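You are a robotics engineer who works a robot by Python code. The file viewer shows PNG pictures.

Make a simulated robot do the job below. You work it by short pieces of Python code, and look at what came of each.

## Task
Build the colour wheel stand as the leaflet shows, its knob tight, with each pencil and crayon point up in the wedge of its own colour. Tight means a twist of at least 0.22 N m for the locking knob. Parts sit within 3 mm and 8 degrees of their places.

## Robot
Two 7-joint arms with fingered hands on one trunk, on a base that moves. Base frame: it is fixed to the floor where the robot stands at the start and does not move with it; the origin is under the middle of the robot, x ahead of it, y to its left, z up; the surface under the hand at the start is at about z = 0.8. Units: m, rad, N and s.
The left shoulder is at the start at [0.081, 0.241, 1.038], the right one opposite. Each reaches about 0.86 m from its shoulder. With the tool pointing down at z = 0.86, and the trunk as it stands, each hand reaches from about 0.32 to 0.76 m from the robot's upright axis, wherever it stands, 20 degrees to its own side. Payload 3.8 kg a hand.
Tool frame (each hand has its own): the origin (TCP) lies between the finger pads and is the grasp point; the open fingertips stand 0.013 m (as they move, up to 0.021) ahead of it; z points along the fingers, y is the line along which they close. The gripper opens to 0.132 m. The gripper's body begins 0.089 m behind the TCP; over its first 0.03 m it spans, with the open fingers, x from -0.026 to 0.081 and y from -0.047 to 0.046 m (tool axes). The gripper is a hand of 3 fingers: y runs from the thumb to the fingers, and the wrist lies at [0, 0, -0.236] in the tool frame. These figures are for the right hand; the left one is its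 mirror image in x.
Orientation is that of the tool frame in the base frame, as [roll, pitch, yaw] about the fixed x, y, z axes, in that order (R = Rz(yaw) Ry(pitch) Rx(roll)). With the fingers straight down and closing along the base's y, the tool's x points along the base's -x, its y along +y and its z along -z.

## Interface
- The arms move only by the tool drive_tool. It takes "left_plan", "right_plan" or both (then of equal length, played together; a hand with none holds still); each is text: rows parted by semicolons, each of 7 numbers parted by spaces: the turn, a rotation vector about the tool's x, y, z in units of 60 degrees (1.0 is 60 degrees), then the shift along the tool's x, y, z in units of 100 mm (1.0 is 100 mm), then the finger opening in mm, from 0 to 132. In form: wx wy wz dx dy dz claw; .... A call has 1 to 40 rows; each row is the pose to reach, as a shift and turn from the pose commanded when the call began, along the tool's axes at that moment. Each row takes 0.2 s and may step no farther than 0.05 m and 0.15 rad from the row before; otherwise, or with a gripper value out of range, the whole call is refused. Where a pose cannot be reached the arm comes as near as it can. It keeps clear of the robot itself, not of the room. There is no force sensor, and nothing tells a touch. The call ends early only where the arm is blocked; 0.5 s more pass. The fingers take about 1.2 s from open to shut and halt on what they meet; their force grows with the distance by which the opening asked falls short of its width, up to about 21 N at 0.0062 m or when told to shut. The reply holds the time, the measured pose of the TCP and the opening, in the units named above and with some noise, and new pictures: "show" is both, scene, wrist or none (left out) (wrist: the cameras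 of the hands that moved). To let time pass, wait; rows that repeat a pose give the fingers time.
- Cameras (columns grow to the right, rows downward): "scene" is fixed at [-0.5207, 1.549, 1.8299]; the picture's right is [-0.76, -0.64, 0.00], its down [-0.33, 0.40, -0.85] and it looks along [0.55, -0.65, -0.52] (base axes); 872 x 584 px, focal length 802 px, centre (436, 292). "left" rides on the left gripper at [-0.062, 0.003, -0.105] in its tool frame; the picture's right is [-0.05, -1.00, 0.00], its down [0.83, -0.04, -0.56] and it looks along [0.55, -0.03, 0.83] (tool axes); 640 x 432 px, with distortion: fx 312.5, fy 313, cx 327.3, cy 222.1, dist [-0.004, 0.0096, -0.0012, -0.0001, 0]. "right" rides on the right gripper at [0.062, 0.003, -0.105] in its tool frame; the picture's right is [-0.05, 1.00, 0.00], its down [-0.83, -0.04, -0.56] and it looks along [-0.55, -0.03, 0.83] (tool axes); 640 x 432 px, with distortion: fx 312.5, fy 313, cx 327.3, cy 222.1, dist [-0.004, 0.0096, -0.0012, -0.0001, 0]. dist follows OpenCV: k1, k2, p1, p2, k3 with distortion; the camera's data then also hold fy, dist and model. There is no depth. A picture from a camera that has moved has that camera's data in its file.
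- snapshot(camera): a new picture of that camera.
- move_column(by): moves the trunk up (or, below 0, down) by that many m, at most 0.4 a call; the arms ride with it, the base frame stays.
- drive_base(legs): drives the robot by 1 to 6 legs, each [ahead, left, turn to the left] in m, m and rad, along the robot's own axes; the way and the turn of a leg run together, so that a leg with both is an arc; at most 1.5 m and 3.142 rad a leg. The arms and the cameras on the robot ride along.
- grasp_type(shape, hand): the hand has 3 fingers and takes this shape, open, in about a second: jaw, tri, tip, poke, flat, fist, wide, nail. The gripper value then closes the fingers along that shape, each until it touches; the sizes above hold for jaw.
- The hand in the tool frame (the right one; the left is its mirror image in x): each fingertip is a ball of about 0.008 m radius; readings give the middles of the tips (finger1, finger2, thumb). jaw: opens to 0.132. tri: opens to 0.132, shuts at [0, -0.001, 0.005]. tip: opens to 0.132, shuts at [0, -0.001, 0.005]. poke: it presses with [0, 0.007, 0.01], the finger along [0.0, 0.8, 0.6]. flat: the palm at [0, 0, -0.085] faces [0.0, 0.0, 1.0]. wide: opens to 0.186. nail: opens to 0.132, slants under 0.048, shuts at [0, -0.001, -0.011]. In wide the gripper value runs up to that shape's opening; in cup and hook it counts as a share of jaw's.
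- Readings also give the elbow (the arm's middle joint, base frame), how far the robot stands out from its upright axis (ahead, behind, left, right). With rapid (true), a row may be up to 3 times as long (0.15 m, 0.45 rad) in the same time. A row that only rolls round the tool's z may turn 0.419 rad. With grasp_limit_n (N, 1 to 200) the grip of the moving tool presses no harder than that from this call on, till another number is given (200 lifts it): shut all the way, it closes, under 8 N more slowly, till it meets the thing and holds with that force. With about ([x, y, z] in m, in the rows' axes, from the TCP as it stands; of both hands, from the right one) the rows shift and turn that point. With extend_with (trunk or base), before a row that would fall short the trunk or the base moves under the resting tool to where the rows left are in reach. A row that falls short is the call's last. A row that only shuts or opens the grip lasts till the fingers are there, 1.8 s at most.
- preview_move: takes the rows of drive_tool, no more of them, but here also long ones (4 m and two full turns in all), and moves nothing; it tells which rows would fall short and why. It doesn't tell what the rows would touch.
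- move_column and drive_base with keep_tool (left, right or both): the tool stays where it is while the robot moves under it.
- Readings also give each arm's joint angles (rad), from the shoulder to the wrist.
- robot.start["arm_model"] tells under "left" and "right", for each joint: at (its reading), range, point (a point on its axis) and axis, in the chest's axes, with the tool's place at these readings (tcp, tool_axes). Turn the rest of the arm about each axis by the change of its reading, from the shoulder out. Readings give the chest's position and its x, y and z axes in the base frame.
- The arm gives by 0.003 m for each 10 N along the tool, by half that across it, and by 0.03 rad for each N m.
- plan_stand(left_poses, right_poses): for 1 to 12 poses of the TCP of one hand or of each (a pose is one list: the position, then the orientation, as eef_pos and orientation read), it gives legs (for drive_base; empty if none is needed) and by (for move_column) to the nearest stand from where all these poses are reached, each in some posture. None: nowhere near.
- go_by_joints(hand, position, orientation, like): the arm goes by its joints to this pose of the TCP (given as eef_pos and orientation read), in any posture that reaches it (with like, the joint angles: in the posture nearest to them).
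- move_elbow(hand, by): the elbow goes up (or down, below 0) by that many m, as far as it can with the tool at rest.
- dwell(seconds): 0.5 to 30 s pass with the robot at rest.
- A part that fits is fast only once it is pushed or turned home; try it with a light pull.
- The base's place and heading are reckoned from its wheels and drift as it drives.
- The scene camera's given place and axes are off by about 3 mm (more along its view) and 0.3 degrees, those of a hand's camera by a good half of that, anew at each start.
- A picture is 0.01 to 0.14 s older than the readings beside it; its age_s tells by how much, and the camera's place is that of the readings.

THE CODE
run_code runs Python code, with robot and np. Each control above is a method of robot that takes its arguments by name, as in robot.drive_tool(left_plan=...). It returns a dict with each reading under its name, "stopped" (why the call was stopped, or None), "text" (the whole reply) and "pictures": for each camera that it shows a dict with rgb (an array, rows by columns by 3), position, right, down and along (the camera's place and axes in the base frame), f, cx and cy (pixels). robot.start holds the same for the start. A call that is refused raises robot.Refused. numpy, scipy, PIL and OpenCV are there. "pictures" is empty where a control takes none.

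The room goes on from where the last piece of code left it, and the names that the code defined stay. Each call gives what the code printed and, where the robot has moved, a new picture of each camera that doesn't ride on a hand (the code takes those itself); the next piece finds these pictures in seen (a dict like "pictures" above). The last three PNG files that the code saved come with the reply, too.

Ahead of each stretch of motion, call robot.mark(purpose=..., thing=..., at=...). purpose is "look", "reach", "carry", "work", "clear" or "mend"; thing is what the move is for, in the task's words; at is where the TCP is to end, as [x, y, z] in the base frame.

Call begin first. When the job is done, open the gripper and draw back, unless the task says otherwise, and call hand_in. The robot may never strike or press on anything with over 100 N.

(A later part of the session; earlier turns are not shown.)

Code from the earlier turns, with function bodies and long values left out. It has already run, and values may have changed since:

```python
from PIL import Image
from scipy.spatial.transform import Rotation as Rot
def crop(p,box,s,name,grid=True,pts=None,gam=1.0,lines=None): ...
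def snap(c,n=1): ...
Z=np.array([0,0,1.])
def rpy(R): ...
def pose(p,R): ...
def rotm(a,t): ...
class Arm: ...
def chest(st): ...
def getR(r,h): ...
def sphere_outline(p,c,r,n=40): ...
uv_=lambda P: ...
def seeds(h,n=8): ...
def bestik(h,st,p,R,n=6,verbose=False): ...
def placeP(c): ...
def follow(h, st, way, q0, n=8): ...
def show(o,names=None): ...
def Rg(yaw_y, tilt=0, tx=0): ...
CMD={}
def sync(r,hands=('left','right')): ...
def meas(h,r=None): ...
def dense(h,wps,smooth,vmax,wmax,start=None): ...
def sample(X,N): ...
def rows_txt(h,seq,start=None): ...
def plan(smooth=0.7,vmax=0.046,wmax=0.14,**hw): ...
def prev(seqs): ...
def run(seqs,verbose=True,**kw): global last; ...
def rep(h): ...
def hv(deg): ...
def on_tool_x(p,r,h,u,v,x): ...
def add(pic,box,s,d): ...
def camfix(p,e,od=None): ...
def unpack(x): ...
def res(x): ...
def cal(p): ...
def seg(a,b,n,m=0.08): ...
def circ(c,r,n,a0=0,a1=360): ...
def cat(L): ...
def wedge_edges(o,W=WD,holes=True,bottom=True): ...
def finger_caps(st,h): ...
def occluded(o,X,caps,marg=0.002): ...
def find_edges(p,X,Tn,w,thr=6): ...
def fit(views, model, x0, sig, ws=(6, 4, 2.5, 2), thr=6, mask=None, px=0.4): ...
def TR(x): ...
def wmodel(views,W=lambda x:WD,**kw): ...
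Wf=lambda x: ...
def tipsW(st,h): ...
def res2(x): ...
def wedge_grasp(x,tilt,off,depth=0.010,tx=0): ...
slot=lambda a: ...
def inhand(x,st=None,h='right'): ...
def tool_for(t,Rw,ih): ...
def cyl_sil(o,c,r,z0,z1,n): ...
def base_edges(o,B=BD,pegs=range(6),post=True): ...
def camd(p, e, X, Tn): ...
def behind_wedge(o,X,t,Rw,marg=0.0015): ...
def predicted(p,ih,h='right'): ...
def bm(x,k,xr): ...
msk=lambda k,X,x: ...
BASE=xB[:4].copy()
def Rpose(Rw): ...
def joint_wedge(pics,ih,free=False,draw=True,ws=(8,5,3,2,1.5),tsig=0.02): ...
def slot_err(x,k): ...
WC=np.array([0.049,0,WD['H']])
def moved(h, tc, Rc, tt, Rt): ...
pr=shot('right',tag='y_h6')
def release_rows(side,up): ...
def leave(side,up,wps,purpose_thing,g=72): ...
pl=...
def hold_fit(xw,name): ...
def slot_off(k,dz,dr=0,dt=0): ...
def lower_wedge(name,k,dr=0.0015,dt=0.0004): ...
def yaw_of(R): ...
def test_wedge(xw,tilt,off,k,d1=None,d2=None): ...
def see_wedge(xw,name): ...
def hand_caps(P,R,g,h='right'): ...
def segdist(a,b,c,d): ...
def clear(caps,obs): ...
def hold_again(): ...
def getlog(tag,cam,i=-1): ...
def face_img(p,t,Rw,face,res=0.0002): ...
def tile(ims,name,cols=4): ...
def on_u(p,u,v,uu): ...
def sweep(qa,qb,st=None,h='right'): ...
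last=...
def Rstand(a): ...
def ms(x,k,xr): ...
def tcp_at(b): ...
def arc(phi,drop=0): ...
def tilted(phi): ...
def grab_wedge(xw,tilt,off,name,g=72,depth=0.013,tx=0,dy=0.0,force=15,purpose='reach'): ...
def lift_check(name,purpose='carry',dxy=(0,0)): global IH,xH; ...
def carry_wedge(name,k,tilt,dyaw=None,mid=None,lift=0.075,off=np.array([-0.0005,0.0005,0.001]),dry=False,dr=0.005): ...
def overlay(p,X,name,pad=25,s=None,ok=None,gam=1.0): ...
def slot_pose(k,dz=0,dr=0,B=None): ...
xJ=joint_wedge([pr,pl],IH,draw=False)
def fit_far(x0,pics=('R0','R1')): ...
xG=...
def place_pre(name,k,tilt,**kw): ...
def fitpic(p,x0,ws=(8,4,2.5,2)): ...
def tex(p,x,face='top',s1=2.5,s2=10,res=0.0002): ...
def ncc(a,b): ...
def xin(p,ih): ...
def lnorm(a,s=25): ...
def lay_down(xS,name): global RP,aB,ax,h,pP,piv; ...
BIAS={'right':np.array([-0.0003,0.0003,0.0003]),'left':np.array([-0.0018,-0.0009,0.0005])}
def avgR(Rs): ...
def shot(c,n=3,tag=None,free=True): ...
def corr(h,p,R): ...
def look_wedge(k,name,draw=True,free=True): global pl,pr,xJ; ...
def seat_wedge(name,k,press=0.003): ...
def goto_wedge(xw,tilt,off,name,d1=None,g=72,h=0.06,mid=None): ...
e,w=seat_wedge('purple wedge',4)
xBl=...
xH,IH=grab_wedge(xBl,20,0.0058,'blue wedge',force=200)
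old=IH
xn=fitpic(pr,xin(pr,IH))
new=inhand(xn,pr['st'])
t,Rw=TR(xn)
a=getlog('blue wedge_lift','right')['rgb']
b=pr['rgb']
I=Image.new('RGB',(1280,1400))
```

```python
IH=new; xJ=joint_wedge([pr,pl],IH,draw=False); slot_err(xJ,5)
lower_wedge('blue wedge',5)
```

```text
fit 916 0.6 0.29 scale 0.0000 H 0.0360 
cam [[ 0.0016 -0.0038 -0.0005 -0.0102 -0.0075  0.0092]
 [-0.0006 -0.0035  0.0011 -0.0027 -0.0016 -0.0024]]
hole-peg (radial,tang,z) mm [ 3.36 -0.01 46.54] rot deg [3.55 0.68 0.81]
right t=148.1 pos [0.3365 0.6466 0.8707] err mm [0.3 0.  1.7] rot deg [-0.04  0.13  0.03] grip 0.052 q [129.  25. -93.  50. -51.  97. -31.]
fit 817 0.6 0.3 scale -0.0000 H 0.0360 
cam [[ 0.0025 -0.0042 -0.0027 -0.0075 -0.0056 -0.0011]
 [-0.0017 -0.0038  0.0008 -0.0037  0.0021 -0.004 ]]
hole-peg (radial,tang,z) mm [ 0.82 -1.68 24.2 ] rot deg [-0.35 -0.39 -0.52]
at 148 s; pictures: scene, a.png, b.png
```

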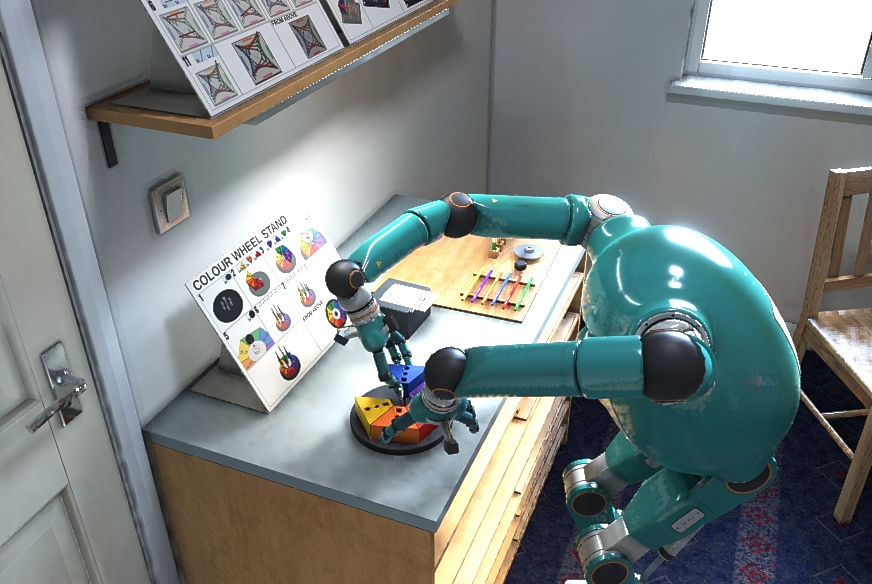

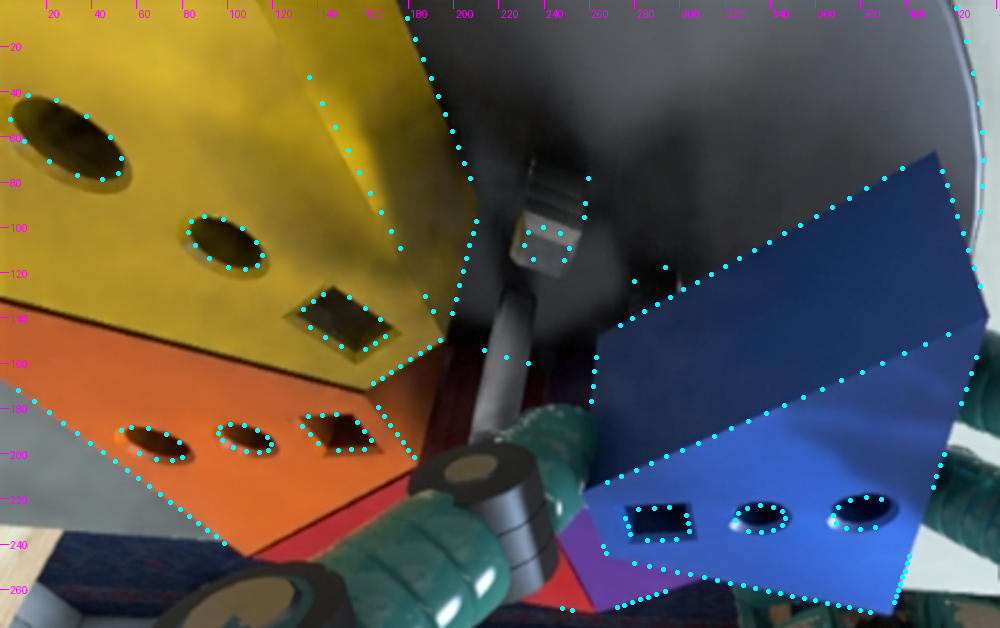

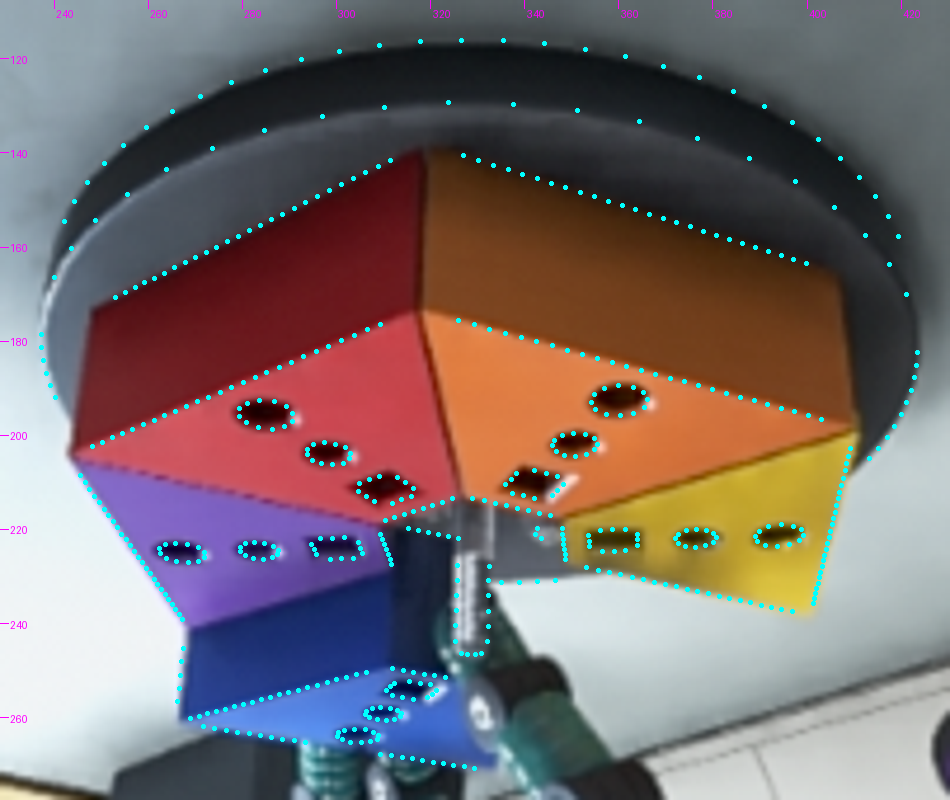

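```python
e,w=seat_wedge('blue wedge',5)
```

```text
right t=149.7 pos [0.3351 0.6481 0.8457] err mm [-2.1 -0.   3.9] rot deg [-0.01 -0.05 -0.11] grip 0.052 q [127.  25. -94.  50. -53.  95. -32.]
fit 779 0.59 0.25 scale -0.0000 H 0.0360 
cam [[ 0.0008 -0.0033 -0.0019 -0.0027  0.0019 -0.0009]
 [-0.0013 -0.0048  0.0007 -0.0074  0.001  -0.0045]]
hole-peg (radial,tang,z) mm [ 0.22 -0.91 -0.53] rot deg [ 0.03  0.09 -0.3 ]
at 150 s; pictures: scene, a.png, b.png
```

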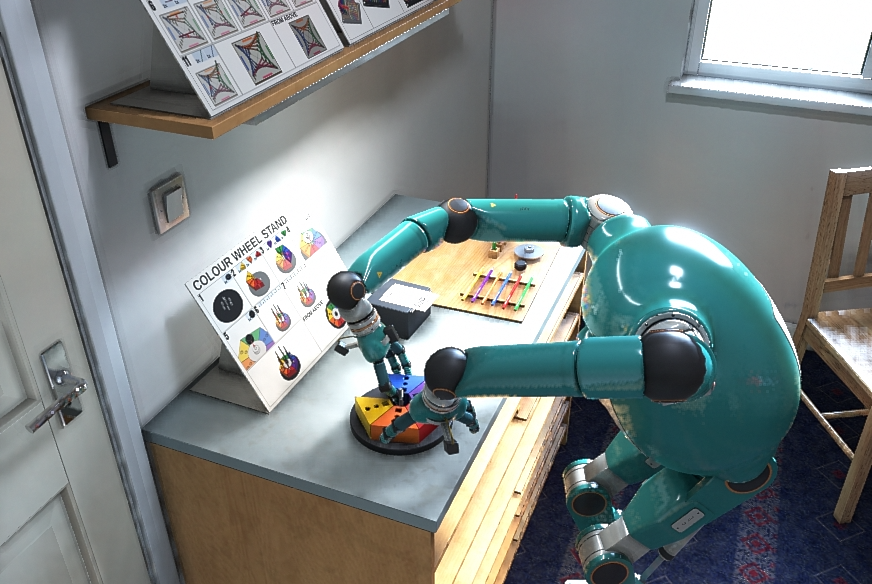

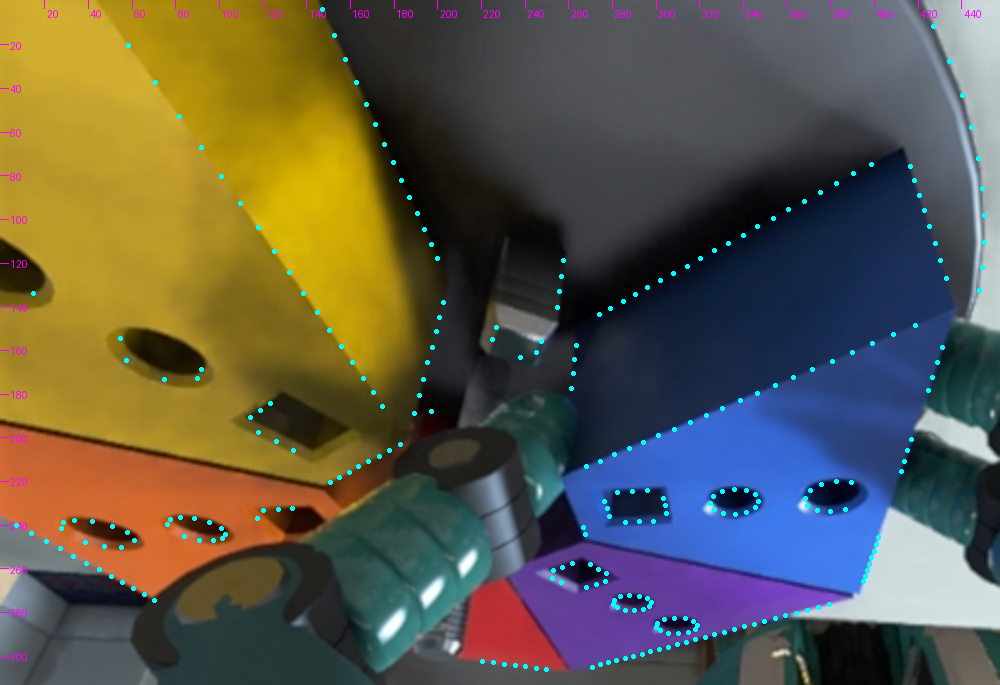

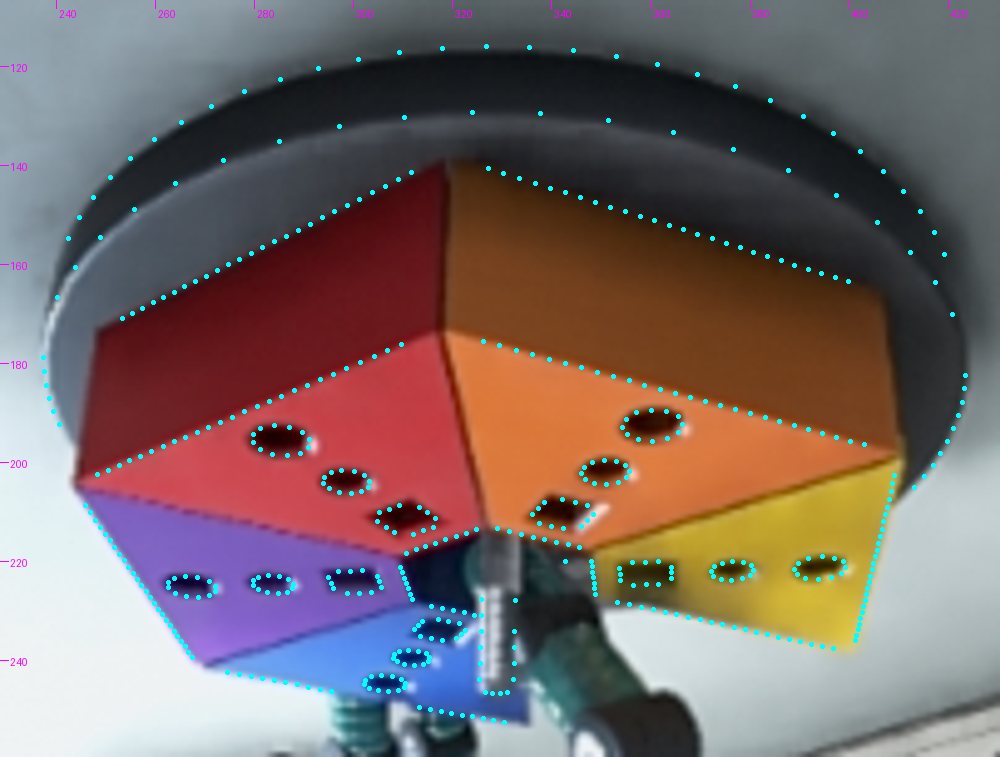

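```python
xG2=xG.copy(); xG2[:2]+=0.004*hv(20)[:2]
r=test_wedge(xG2,-14,-0.004,0,d2=1)
if 'every row' in r['text']:
    leave(1,0.003,None,'blue wedge'); PLACED=[1,2,3,4,5]
    xG2=goto_wedge(xG2,-14,-0.004,'green wedge',mid=[0.63,0.36,0.985])
```

```text
rows 49 | every row is in reach
right fingertips at the last pose, as now bent (base frame): [[0.382, 0.697, 0.847], [0.384, 0.673, 0.842], [0.315, 0.68, 0.846]]
rows 22 | every row is in reach
right fingertips at the last pose, as now bent (base frame): [[0.741, -0.031, 0.897], [0.733, -0.009, 0.892], [0.81, 0.008, 0.895]]
right t=156.7 pos [ 0.7725 -0.0057  0.8999] err mm [ 0.3 -0.4  0.8] rot deg [-0.11 -0.14 -0.08] grip 0.0699 q [ 136.  106. -121.   57.  -83.   85.   -3.]
[ 0.7741 -0.0098  0.8461] 204.48424778922072 110 0.55 0.12
at 157 s; pictures: scene, a.png, b.png
```

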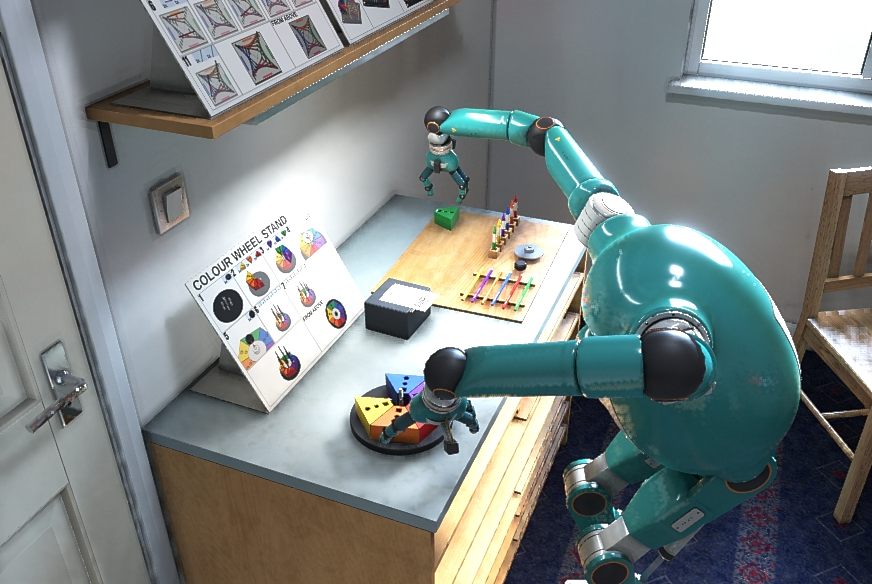

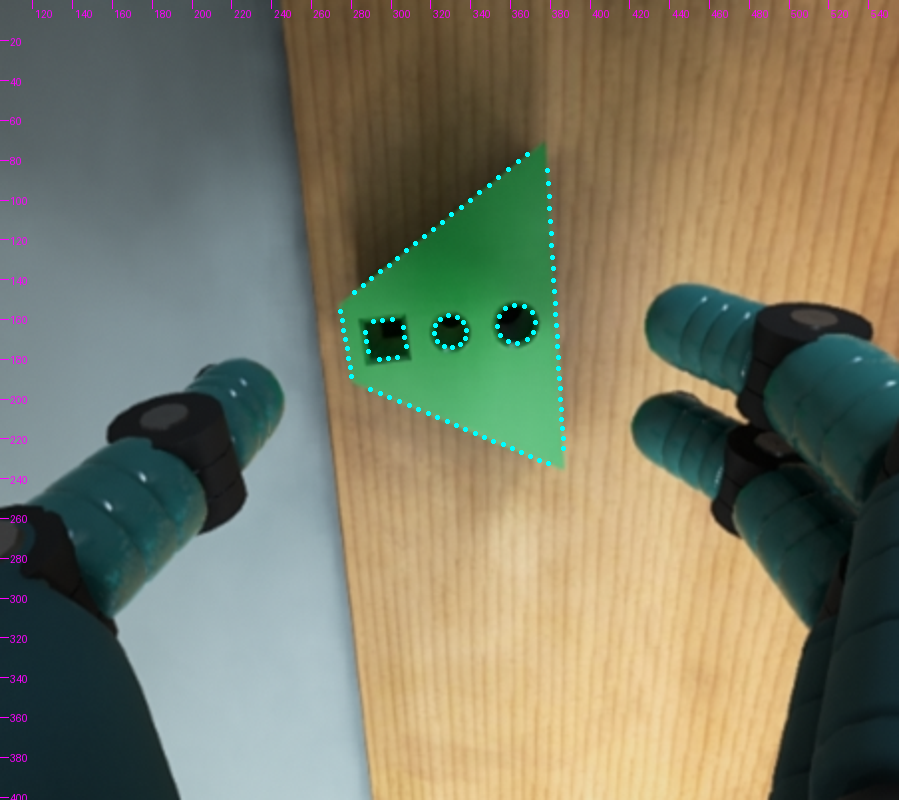

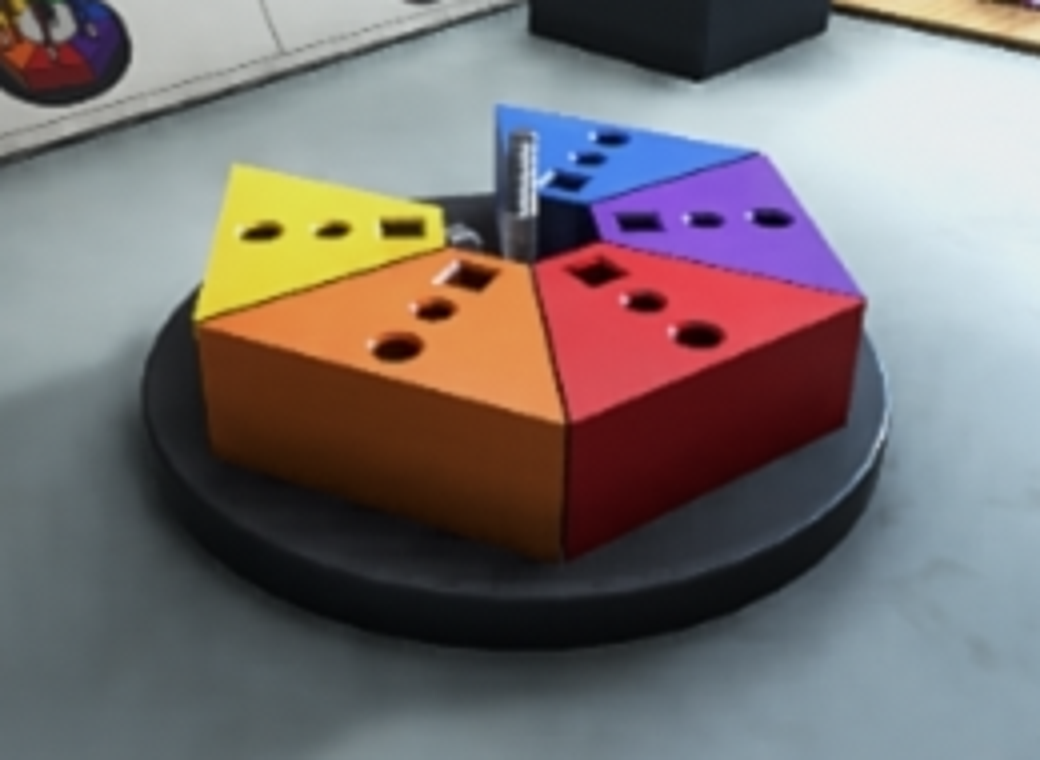

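```python
xH,IH=grab_wedge(xG2,-14,-0.004,'green wedge',depth=0.0115,tx=3,force=200)
if lift_check('green wedge'):
    pT,RT=tool_for(*slot_pose(0,0.046,0.006),IH); pT=pT-BIAS['right']; p0,R0_,_=CMD['right']; d=(yaw_of(RT)-yaw_of(R0_))%360
    rz=lambda f:rotm(Z,np.radians(d*f))@R0_
    sq=plan(right=[(np.array([0.76,0.09,0.885]),rz(0.06),0,0.025),(np.array([0.725,0.21,0.91]),rz(0.17),0,0.028),(np.array([0.665,0.31,0.965]),rz(0.32),0,0.032),(np.array([0.52,0.49,0.975]),rz(0.65),0,0.038),(pT+[0,0,0.045],RT,0,0.038),(pT,RT,0,0.025)],wmax=0.13)
    r=prev(sq)
    if 'every row' in r['text']:
        robot.mark(purpose='carry',thing='green wedge',at=list(pT)); run(sq)
        if last['right_grip_width']>0.045: look_wedge(0,'green wedge')
```

```text
right t=159.5 pos [ 0.7718 -0.0074  0.8374] err mm [ 1.1 -0.8  0.2] rot deg [-0.19 -0.22  0.06] grip 0.0528 q [ 129.  108. -123.   65.  -80.   71.   -3.]
[ 0.7709 -0.0114  0.8461] [204.6678  -0.4902   1.255 ] 96 0.39 0.17
tips in wedge frame [[ 0.081   0.0092  0.0242]
 [ 0.0817 -0.0151  0.0184]
 [ 0.0118 -0.004   0.0258]]
right t=160.9 pos [ 0.7714 -0.0059  0.8777] err mm [0.7 0.7 0.5] rot deg [-0.14 -0.2   0.06] grip 0.0528 q [ 132.  110. -118.   64.  -84.   79.   -3.]
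shift in hand mm [-0.1  0.1  0.3] deg [ 0.6 -0.6  0.2] 0.52 0.21 [[0.0121, 0.034, 0.0053], [-0.012, 0.0337, 0.0049], [-0.0001, -0.0354, 0.0026]]
rows 32 | every row is in reach
right fingertips at the last pose, as now bent (base frame): [[0.386, 0.698, 0.889], [0.388, 0.675, 0.883], [0.318, 0.68, 0.89]]
right t=167.7 pos [0.3533 0.6842 0.8909] err mm [ 0.1  1.8 -0.7] rot deg [ 0.18  0.03 -0.05] grip 0.0522 q [134.  41. -92.  86. -74.  66. -72.]
fit 969 0.55 0.3 scale -0.0000 H 0.0360 
cam [[ 0.0037 -0.0008 -0.0004  0.0006 -0.0052  0.0009]
 [-0.0007 -0.0039  0.0007 -0.004  -0.0008 -0.0027]]
hole-peg (radial,tang,z) mm [ 2.06 -0.05 43.24] rot deg [0.03 1.84 0.94]
at 168 s; pictures: scene, a.png, b.png
```

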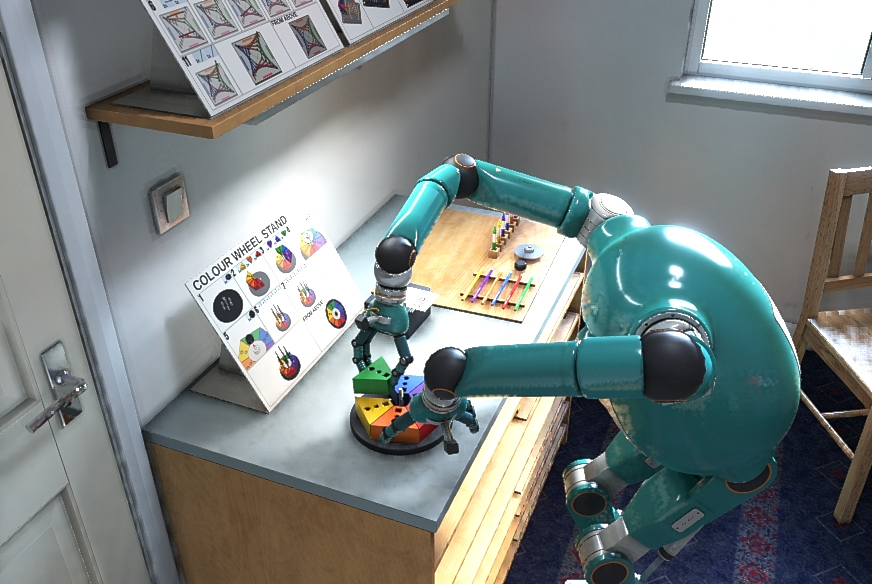

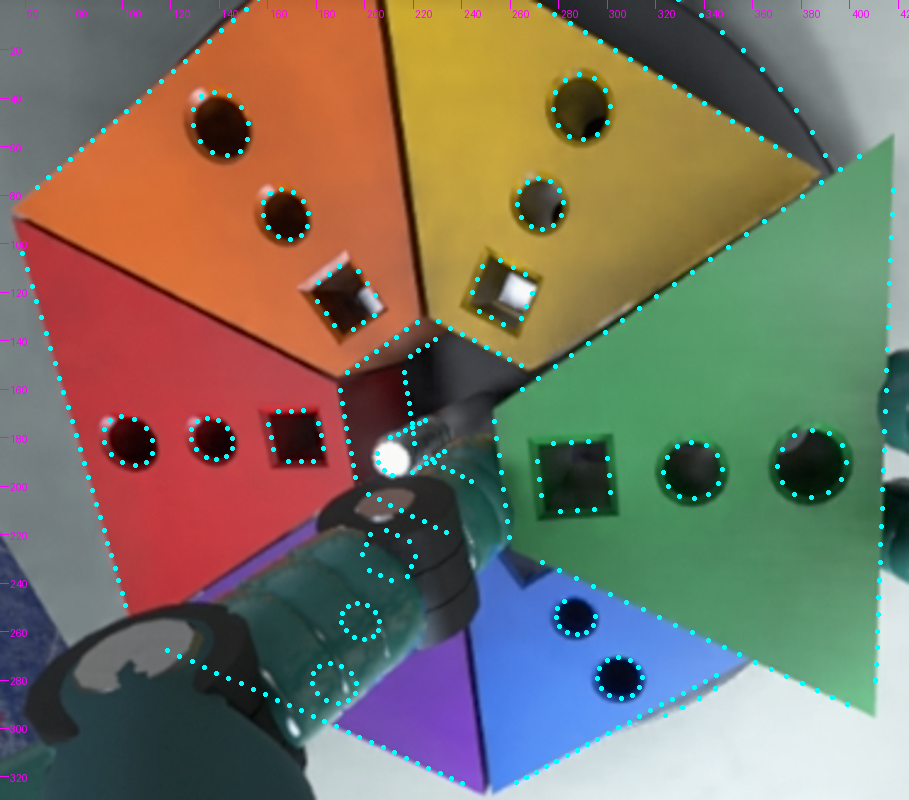

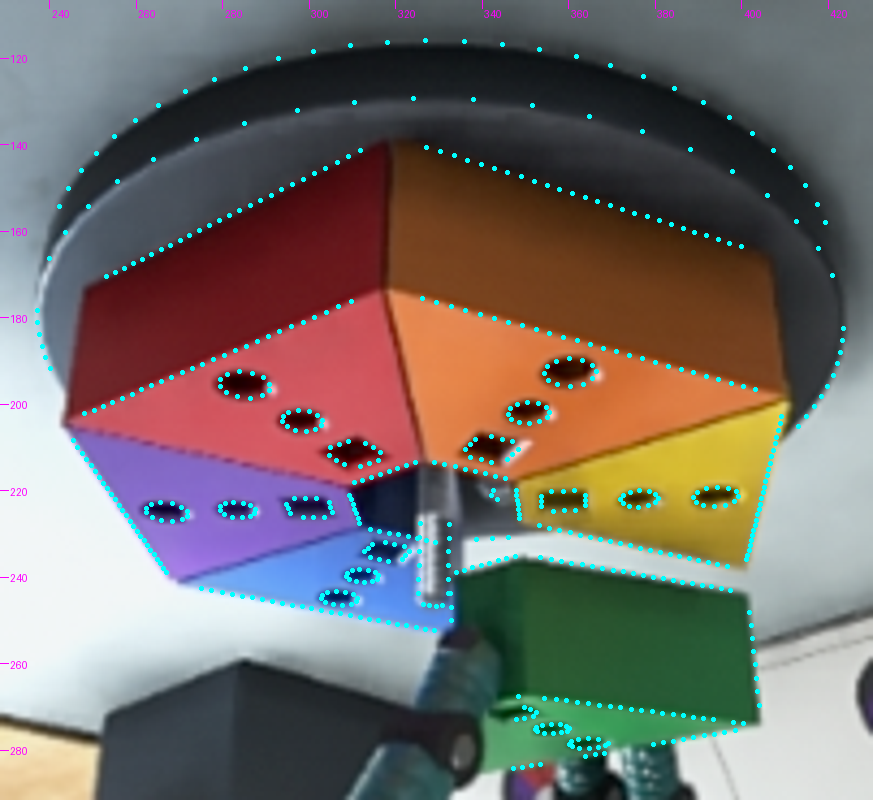

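```python
lower_wedge('green wedge',0,dr=0.003,dt=0.0)
```

```text
right t=168.8 pos [0.3521 0.6831 0.8736] err mm [-1.1  1.   0.1] rot deg [ 0.   -0.15 -0.05] grip 0.0522 q [134.  41. -94.  87. -78.  65. -68.]
fit 930 0.56 0.28 scale -0.0000 H 0.0360 
cam [[ 0.0035 -0.0015  0.0001  0.0024 -0.0047  0.0033]
 [-0.0005 -0.0041  0.0008 -0.0045 -0.0014 -0.0021]]
hole-peg (radial,tang,z) mm [ 2.78 -1.21 25.83] rot deg [-0.46  0.01  0.2 ]
at 169 s; pictures: scene, a.png, b.png
```

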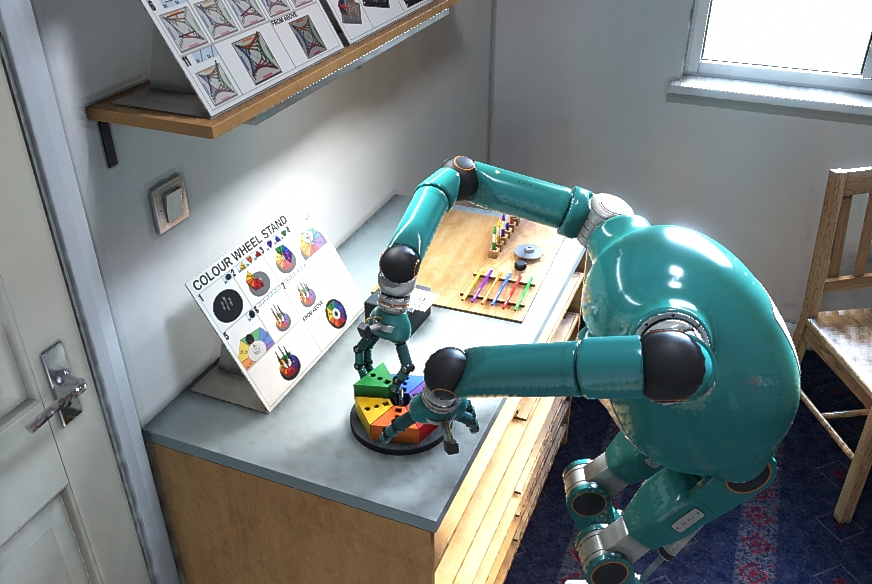

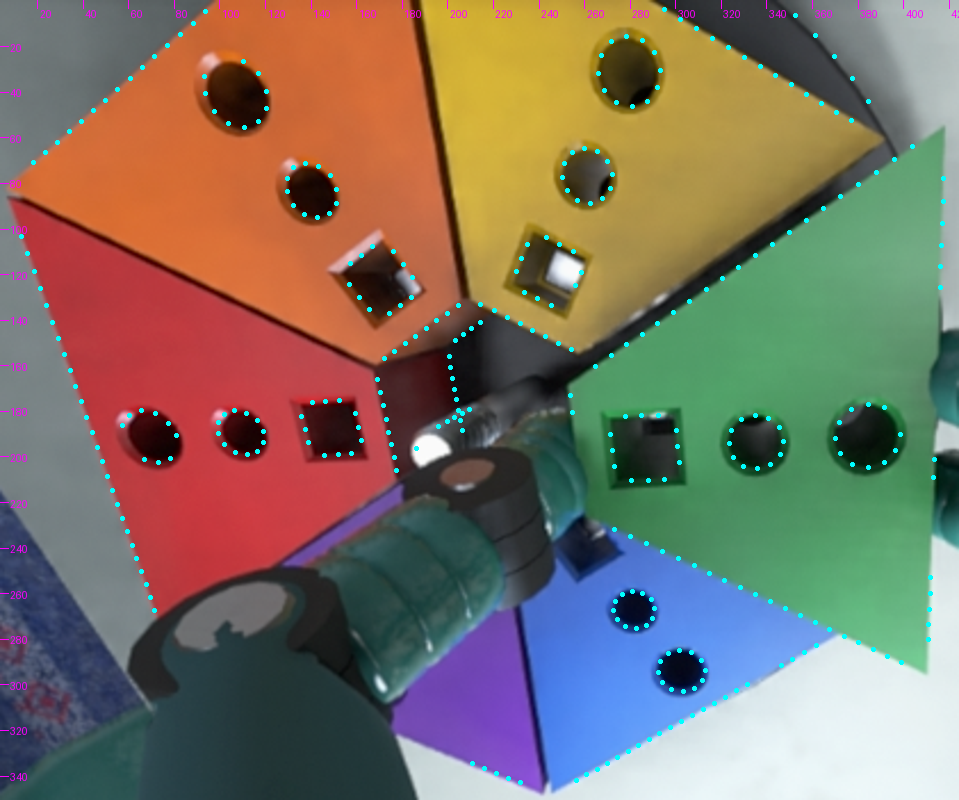

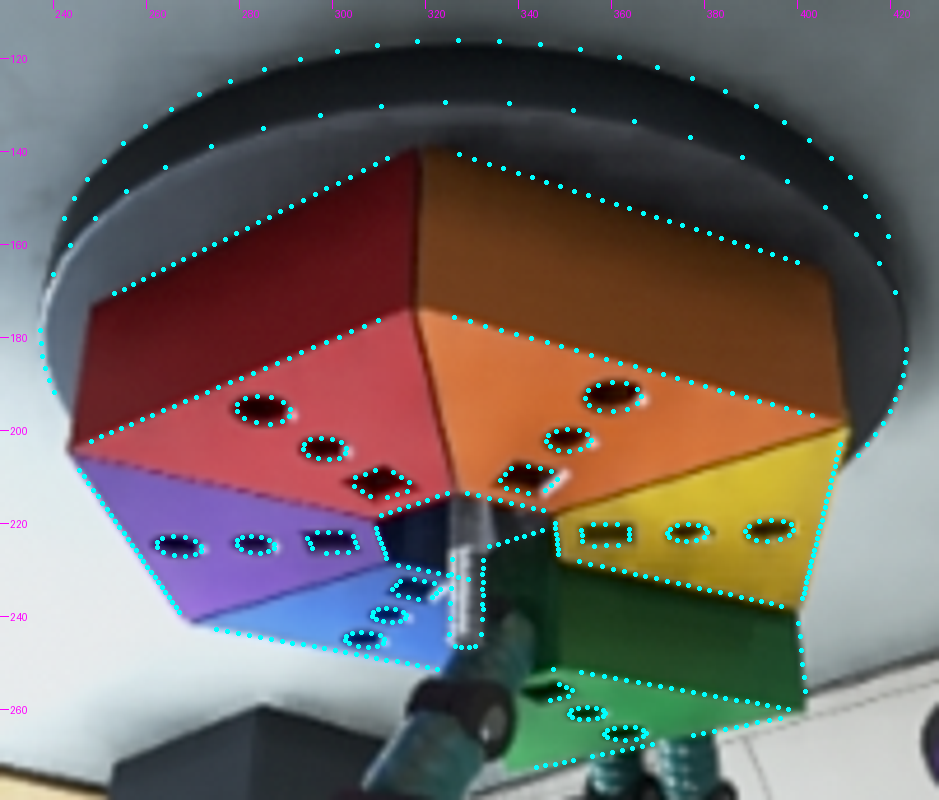

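```python
e,w=seat_wedge('green wedge',0,press=0.0025)
```

```text
right t=170.6 pos [0.3496 0.6816 0.8531] err mm [-0.7 -1.2  8. ] rot deg [0.85 0.93 0.43] grip 0.0524 q [131.  41. -94.  89. -80.  61. -67.]
fit 860 0.6 0.32 scale 0.0000 H 0.0360 
cam [[ 0.0035 -0.001  -0.0007  0.0028 -0.0041  0.0052]
 [-0.0002 -0.0049  0.0007 -0.0046 -0.0055 -0.0012]]
hole-peg (radial,tang,z) mm [-0.58  0.68  5.97] rot deg [3.5  1.7  0.14]
at 171 s; pictures: scene, a.png, b.png
```

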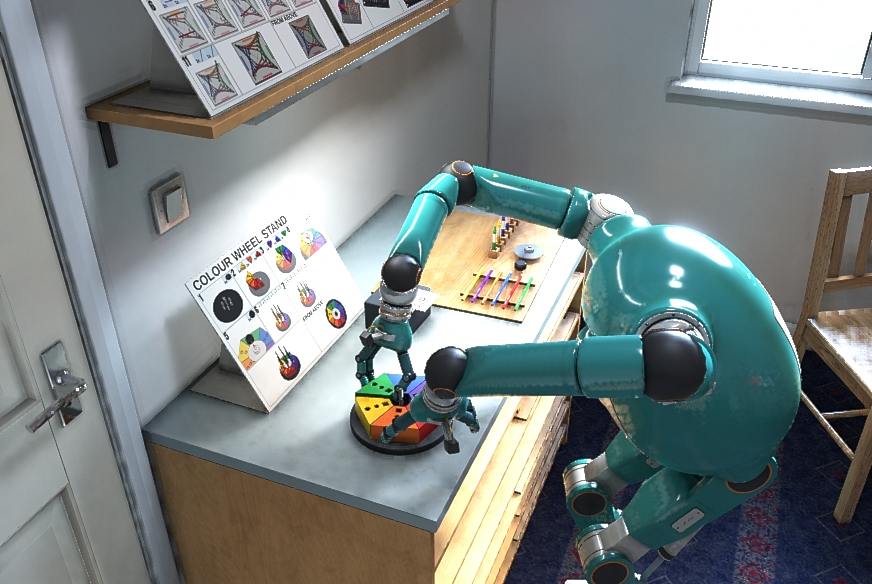

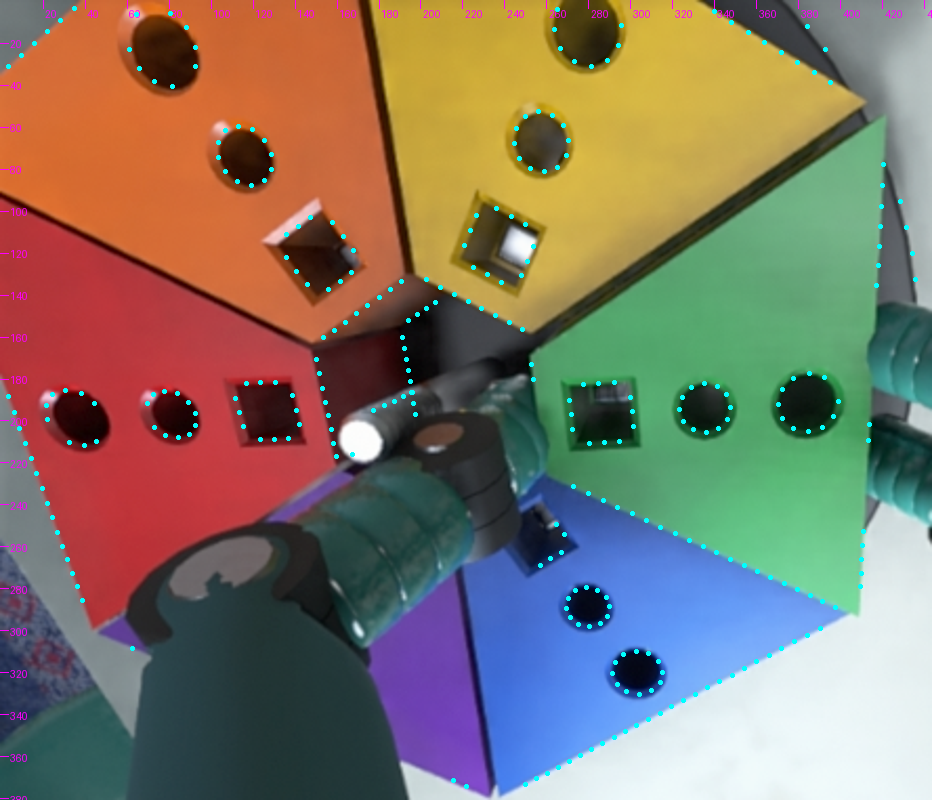

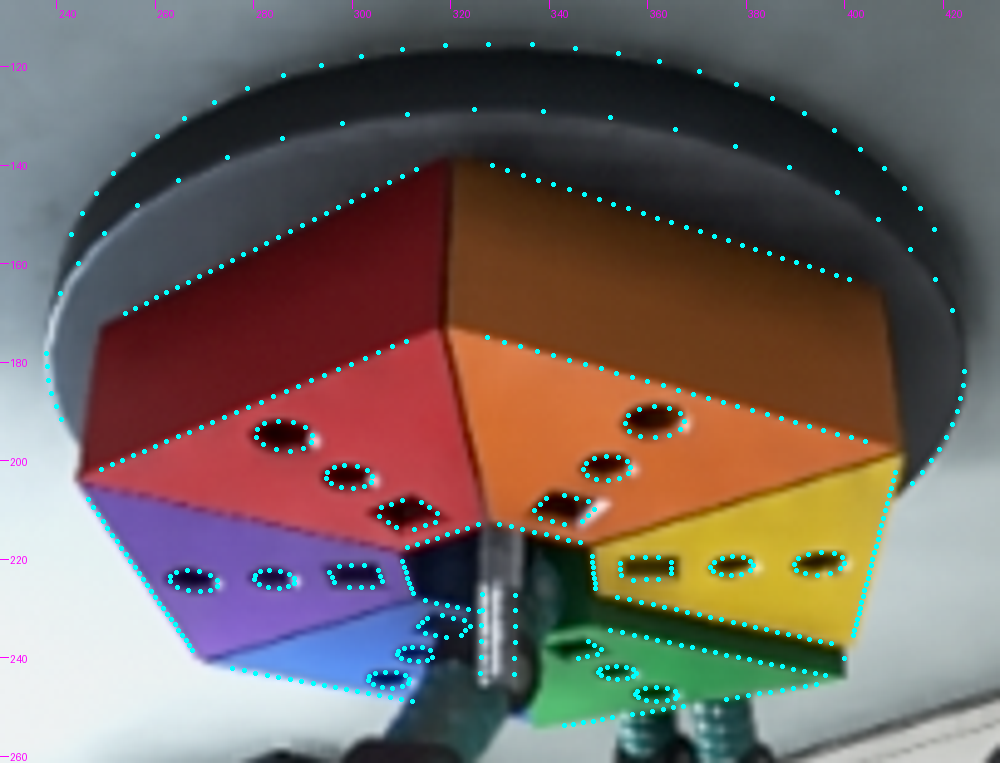

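```python
p0,R0_,_=CMD['right']; p1=p0+[0,0,0.0078]; p2=p1+R0_[:,1]*0.003+[0,0,0.001]
rows=[(p1,R0_,0),(p1,R0_,56),(p2,R0_,62)]+[(p2+[0,0,dz]+R0_[:,1]*dy,R0_,g) for dz,dy,g in ((0.005,0,62),(0.011,0.001,62),(0.018,0.004,62),(0.026,0.012,62))]
robot.mark(purpose='clear',thing='green wedge',at=list(rows[-1][0])); run({'right':rows})
pr=shot('right',tag='green released'); pl=shot('left',tag='green released')
t,Rw=slot_pose(0,0.002); P,R=meas('right'); IHg=(R.T@(t-P),R.T@Rw)
xJ=joint_wedge([pr,pl],IHg); slot_err(xJ,0)
```

```text
right t=172.5 pos [0.3657 0.6834 0.8788] err mm [ 0.4 -0.4 -1.3] rot deg [-0.18  0.02  0.02] grip 0.0614 q [133.  42. -93.  86. -78.  65. -70.]
fit 962 0.55 0.28 scale 0.0000 H 0.0360 
cam [[ 0.0037 -0.0013  0.0005  0.0046 -0.0071  0.0027]
 [-0.0002 -0.0045  0.0016 -0.0028 -0.0039 -0.0012]]
hole-peg (radial,tang,z) mm [-1.03  0.51  5.96] rot deg [2.71 3.23 0.07]
at 173 s; pictures: scene, a.png, b.png
```

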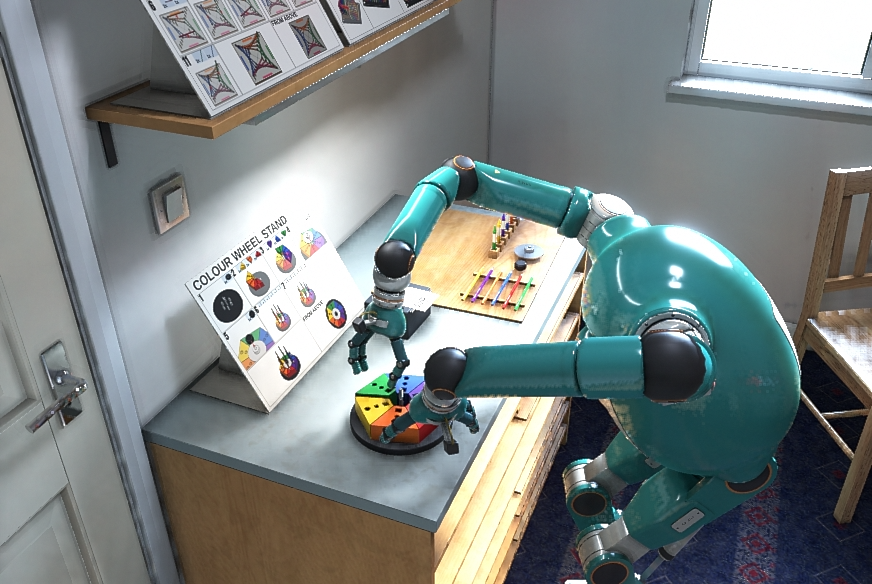

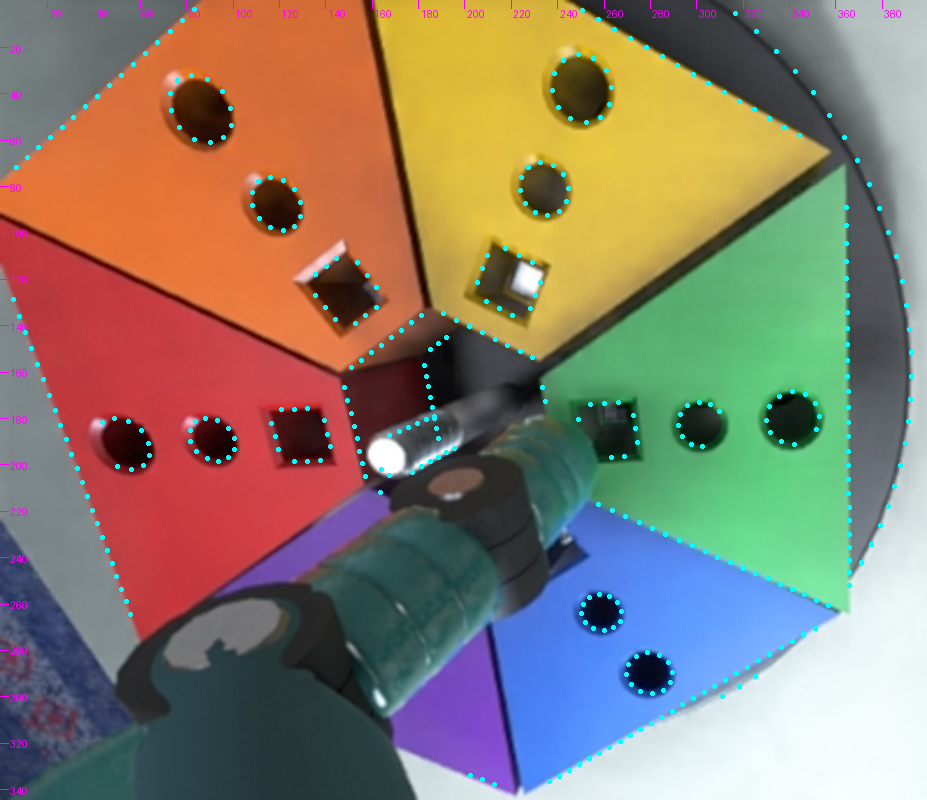

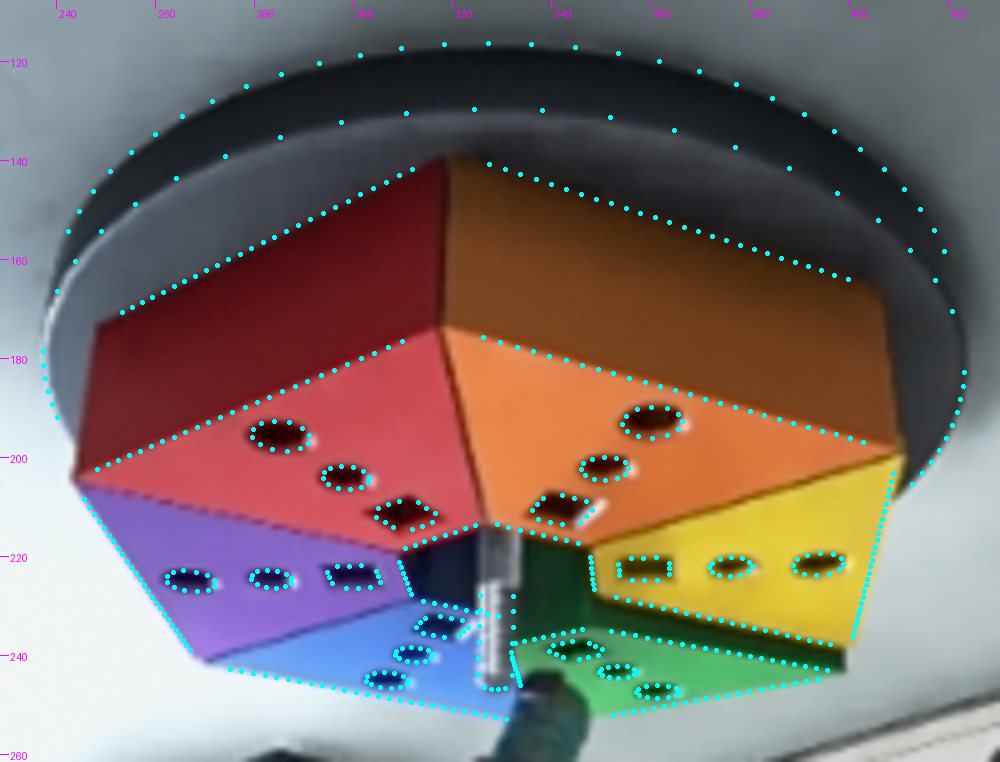

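```python
import inspect
print(CMD)
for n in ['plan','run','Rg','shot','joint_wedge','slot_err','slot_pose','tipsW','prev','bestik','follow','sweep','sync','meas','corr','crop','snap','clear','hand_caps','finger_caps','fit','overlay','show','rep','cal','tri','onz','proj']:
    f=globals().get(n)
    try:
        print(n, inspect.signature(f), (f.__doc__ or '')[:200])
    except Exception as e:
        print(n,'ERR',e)
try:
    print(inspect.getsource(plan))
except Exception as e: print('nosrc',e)
pr=snap('right'); pl=snap('left')
from PIL import Image
Image.fromarray(pr['rgb']).save('r.png'); Image.fromarray(pl['rgb']).save('l.png')
```

```text
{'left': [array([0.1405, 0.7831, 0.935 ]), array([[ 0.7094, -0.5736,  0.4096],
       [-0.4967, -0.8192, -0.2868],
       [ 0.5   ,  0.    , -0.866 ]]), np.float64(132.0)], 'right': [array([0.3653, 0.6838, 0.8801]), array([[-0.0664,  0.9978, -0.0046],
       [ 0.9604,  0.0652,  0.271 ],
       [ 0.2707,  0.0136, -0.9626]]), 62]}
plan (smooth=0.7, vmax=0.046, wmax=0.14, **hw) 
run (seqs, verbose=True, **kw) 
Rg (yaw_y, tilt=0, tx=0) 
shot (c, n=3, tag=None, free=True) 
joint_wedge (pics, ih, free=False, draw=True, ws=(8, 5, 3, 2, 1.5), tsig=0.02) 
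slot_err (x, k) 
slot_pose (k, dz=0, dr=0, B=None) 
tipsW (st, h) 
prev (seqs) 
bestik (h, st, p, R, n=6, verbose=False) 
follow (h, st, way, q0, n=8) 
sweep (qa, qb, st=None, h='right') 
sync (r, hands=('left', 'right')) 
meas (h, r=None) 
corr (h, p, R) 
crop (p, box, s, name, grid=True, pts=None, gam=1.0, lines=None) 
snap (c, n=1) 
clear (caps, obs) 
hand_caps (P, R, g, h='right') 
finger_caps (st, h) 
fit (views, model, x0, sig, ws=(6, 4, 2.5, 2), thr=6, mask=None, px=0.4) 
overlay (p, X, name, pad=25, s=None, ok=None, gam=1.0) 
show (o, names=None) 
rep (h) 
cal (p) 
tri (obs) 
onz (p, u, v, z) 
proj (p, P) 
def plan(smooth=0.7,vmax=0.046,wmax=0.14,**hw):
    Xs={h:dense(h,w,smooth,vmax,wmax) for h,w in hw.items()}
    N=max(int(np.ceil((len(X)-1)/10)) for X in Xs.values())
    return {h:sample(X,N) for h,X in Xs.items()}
at 173 s; pictures: r.png, l.png
```

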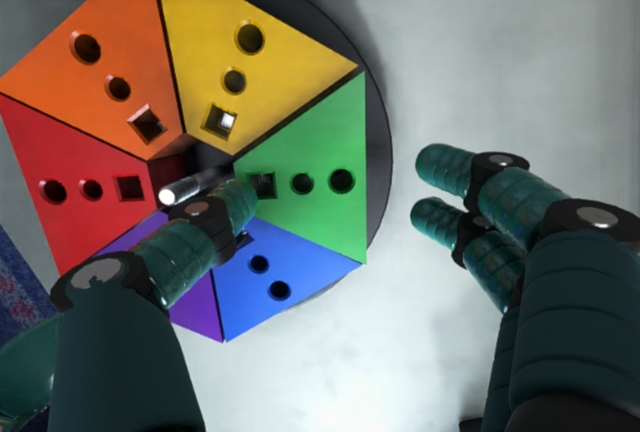

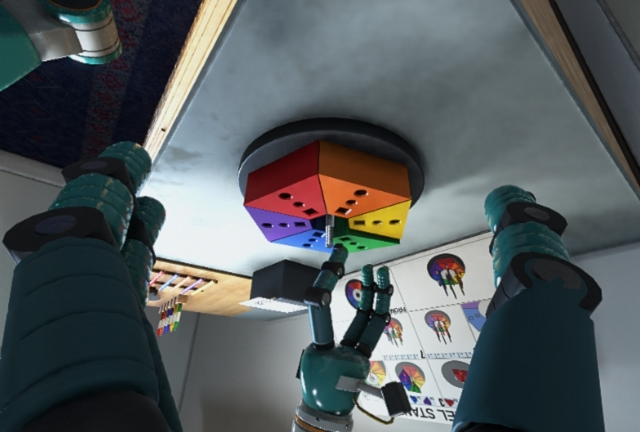

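```python
print([k for k in last.keys()])
print(tipsW(last,'right'))
```

```text
['stopped', 'text', 'clock', 'left_eef_pos', 'left_orientation', 'left_grip_width', 'left_shape', 'left_fingertips', 'left_joint angles', 'left_elbow', 'right_eef_pos', 'right_orientation', 'right_grip_width', 'right_shape', 'right_fingertips', 'right_joint angles', 'right_elbow', "right joints allow a turn about the tool's z of", 'trunk travel left (down, up)', 'robot x, y, heading', 'stands out', 'chest position', 'chest axes', 'pictures']
[[0.4028 0.6995 0.8789]
 [0.4053 0.6763 0.8726]
 [0.3252 0.6816 0.8753]]
at 173 s; pictures: none, as the robot has not moved
```

```python
ts,Rs=slot_pose(0)
th=tipsW(last,'right')[2]; P,R=meas('right'); off=th-P
tgt=BASE[:3]+Rs@np.array([0.0295,0.0015,0]); 
R=CMD['right'][1]
def at(z): return np.r_[tgt[:2],z]-off
robot.mark(purpose='work',thing='green wedge',at=list(at(0.8585)))
run({'right':[(at(0.8705),R,62),(at(0.866),R,62),(at(0.862),R,62),(at(0.8585),R,62)]})
print(tipsW(last,'right'),last['right_fingertips'])
pr=shot('right',tag='gp',free=False); pl=shot('left',tag='gp')
crop(pr,(100,20,440,330),3,'a.png'); crop(pl,(220,110,440,290),4,'b.png')
```

```text
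right t=173.6 pos [0.3674 0.688  0.8676] err mm [-1.4 -0.6  4.7] rot deg [ 0.16  0.09 -0.08] grip 0.0608 q [131.  41. -93.  85. -78.  64. -71.]
[[0.4051 0.7038 0.8668]
 [0.4075 0.6806 0.8604]
 [0.3278 0.686  0.8632]] [[0.0125, 0.0386, 0.0049], [-0.0117, 0.0395, 0.0047], [-0.0006, -0.0397, 0.0039]]
at 174 s; pictures: scene, a.png, b.png
```

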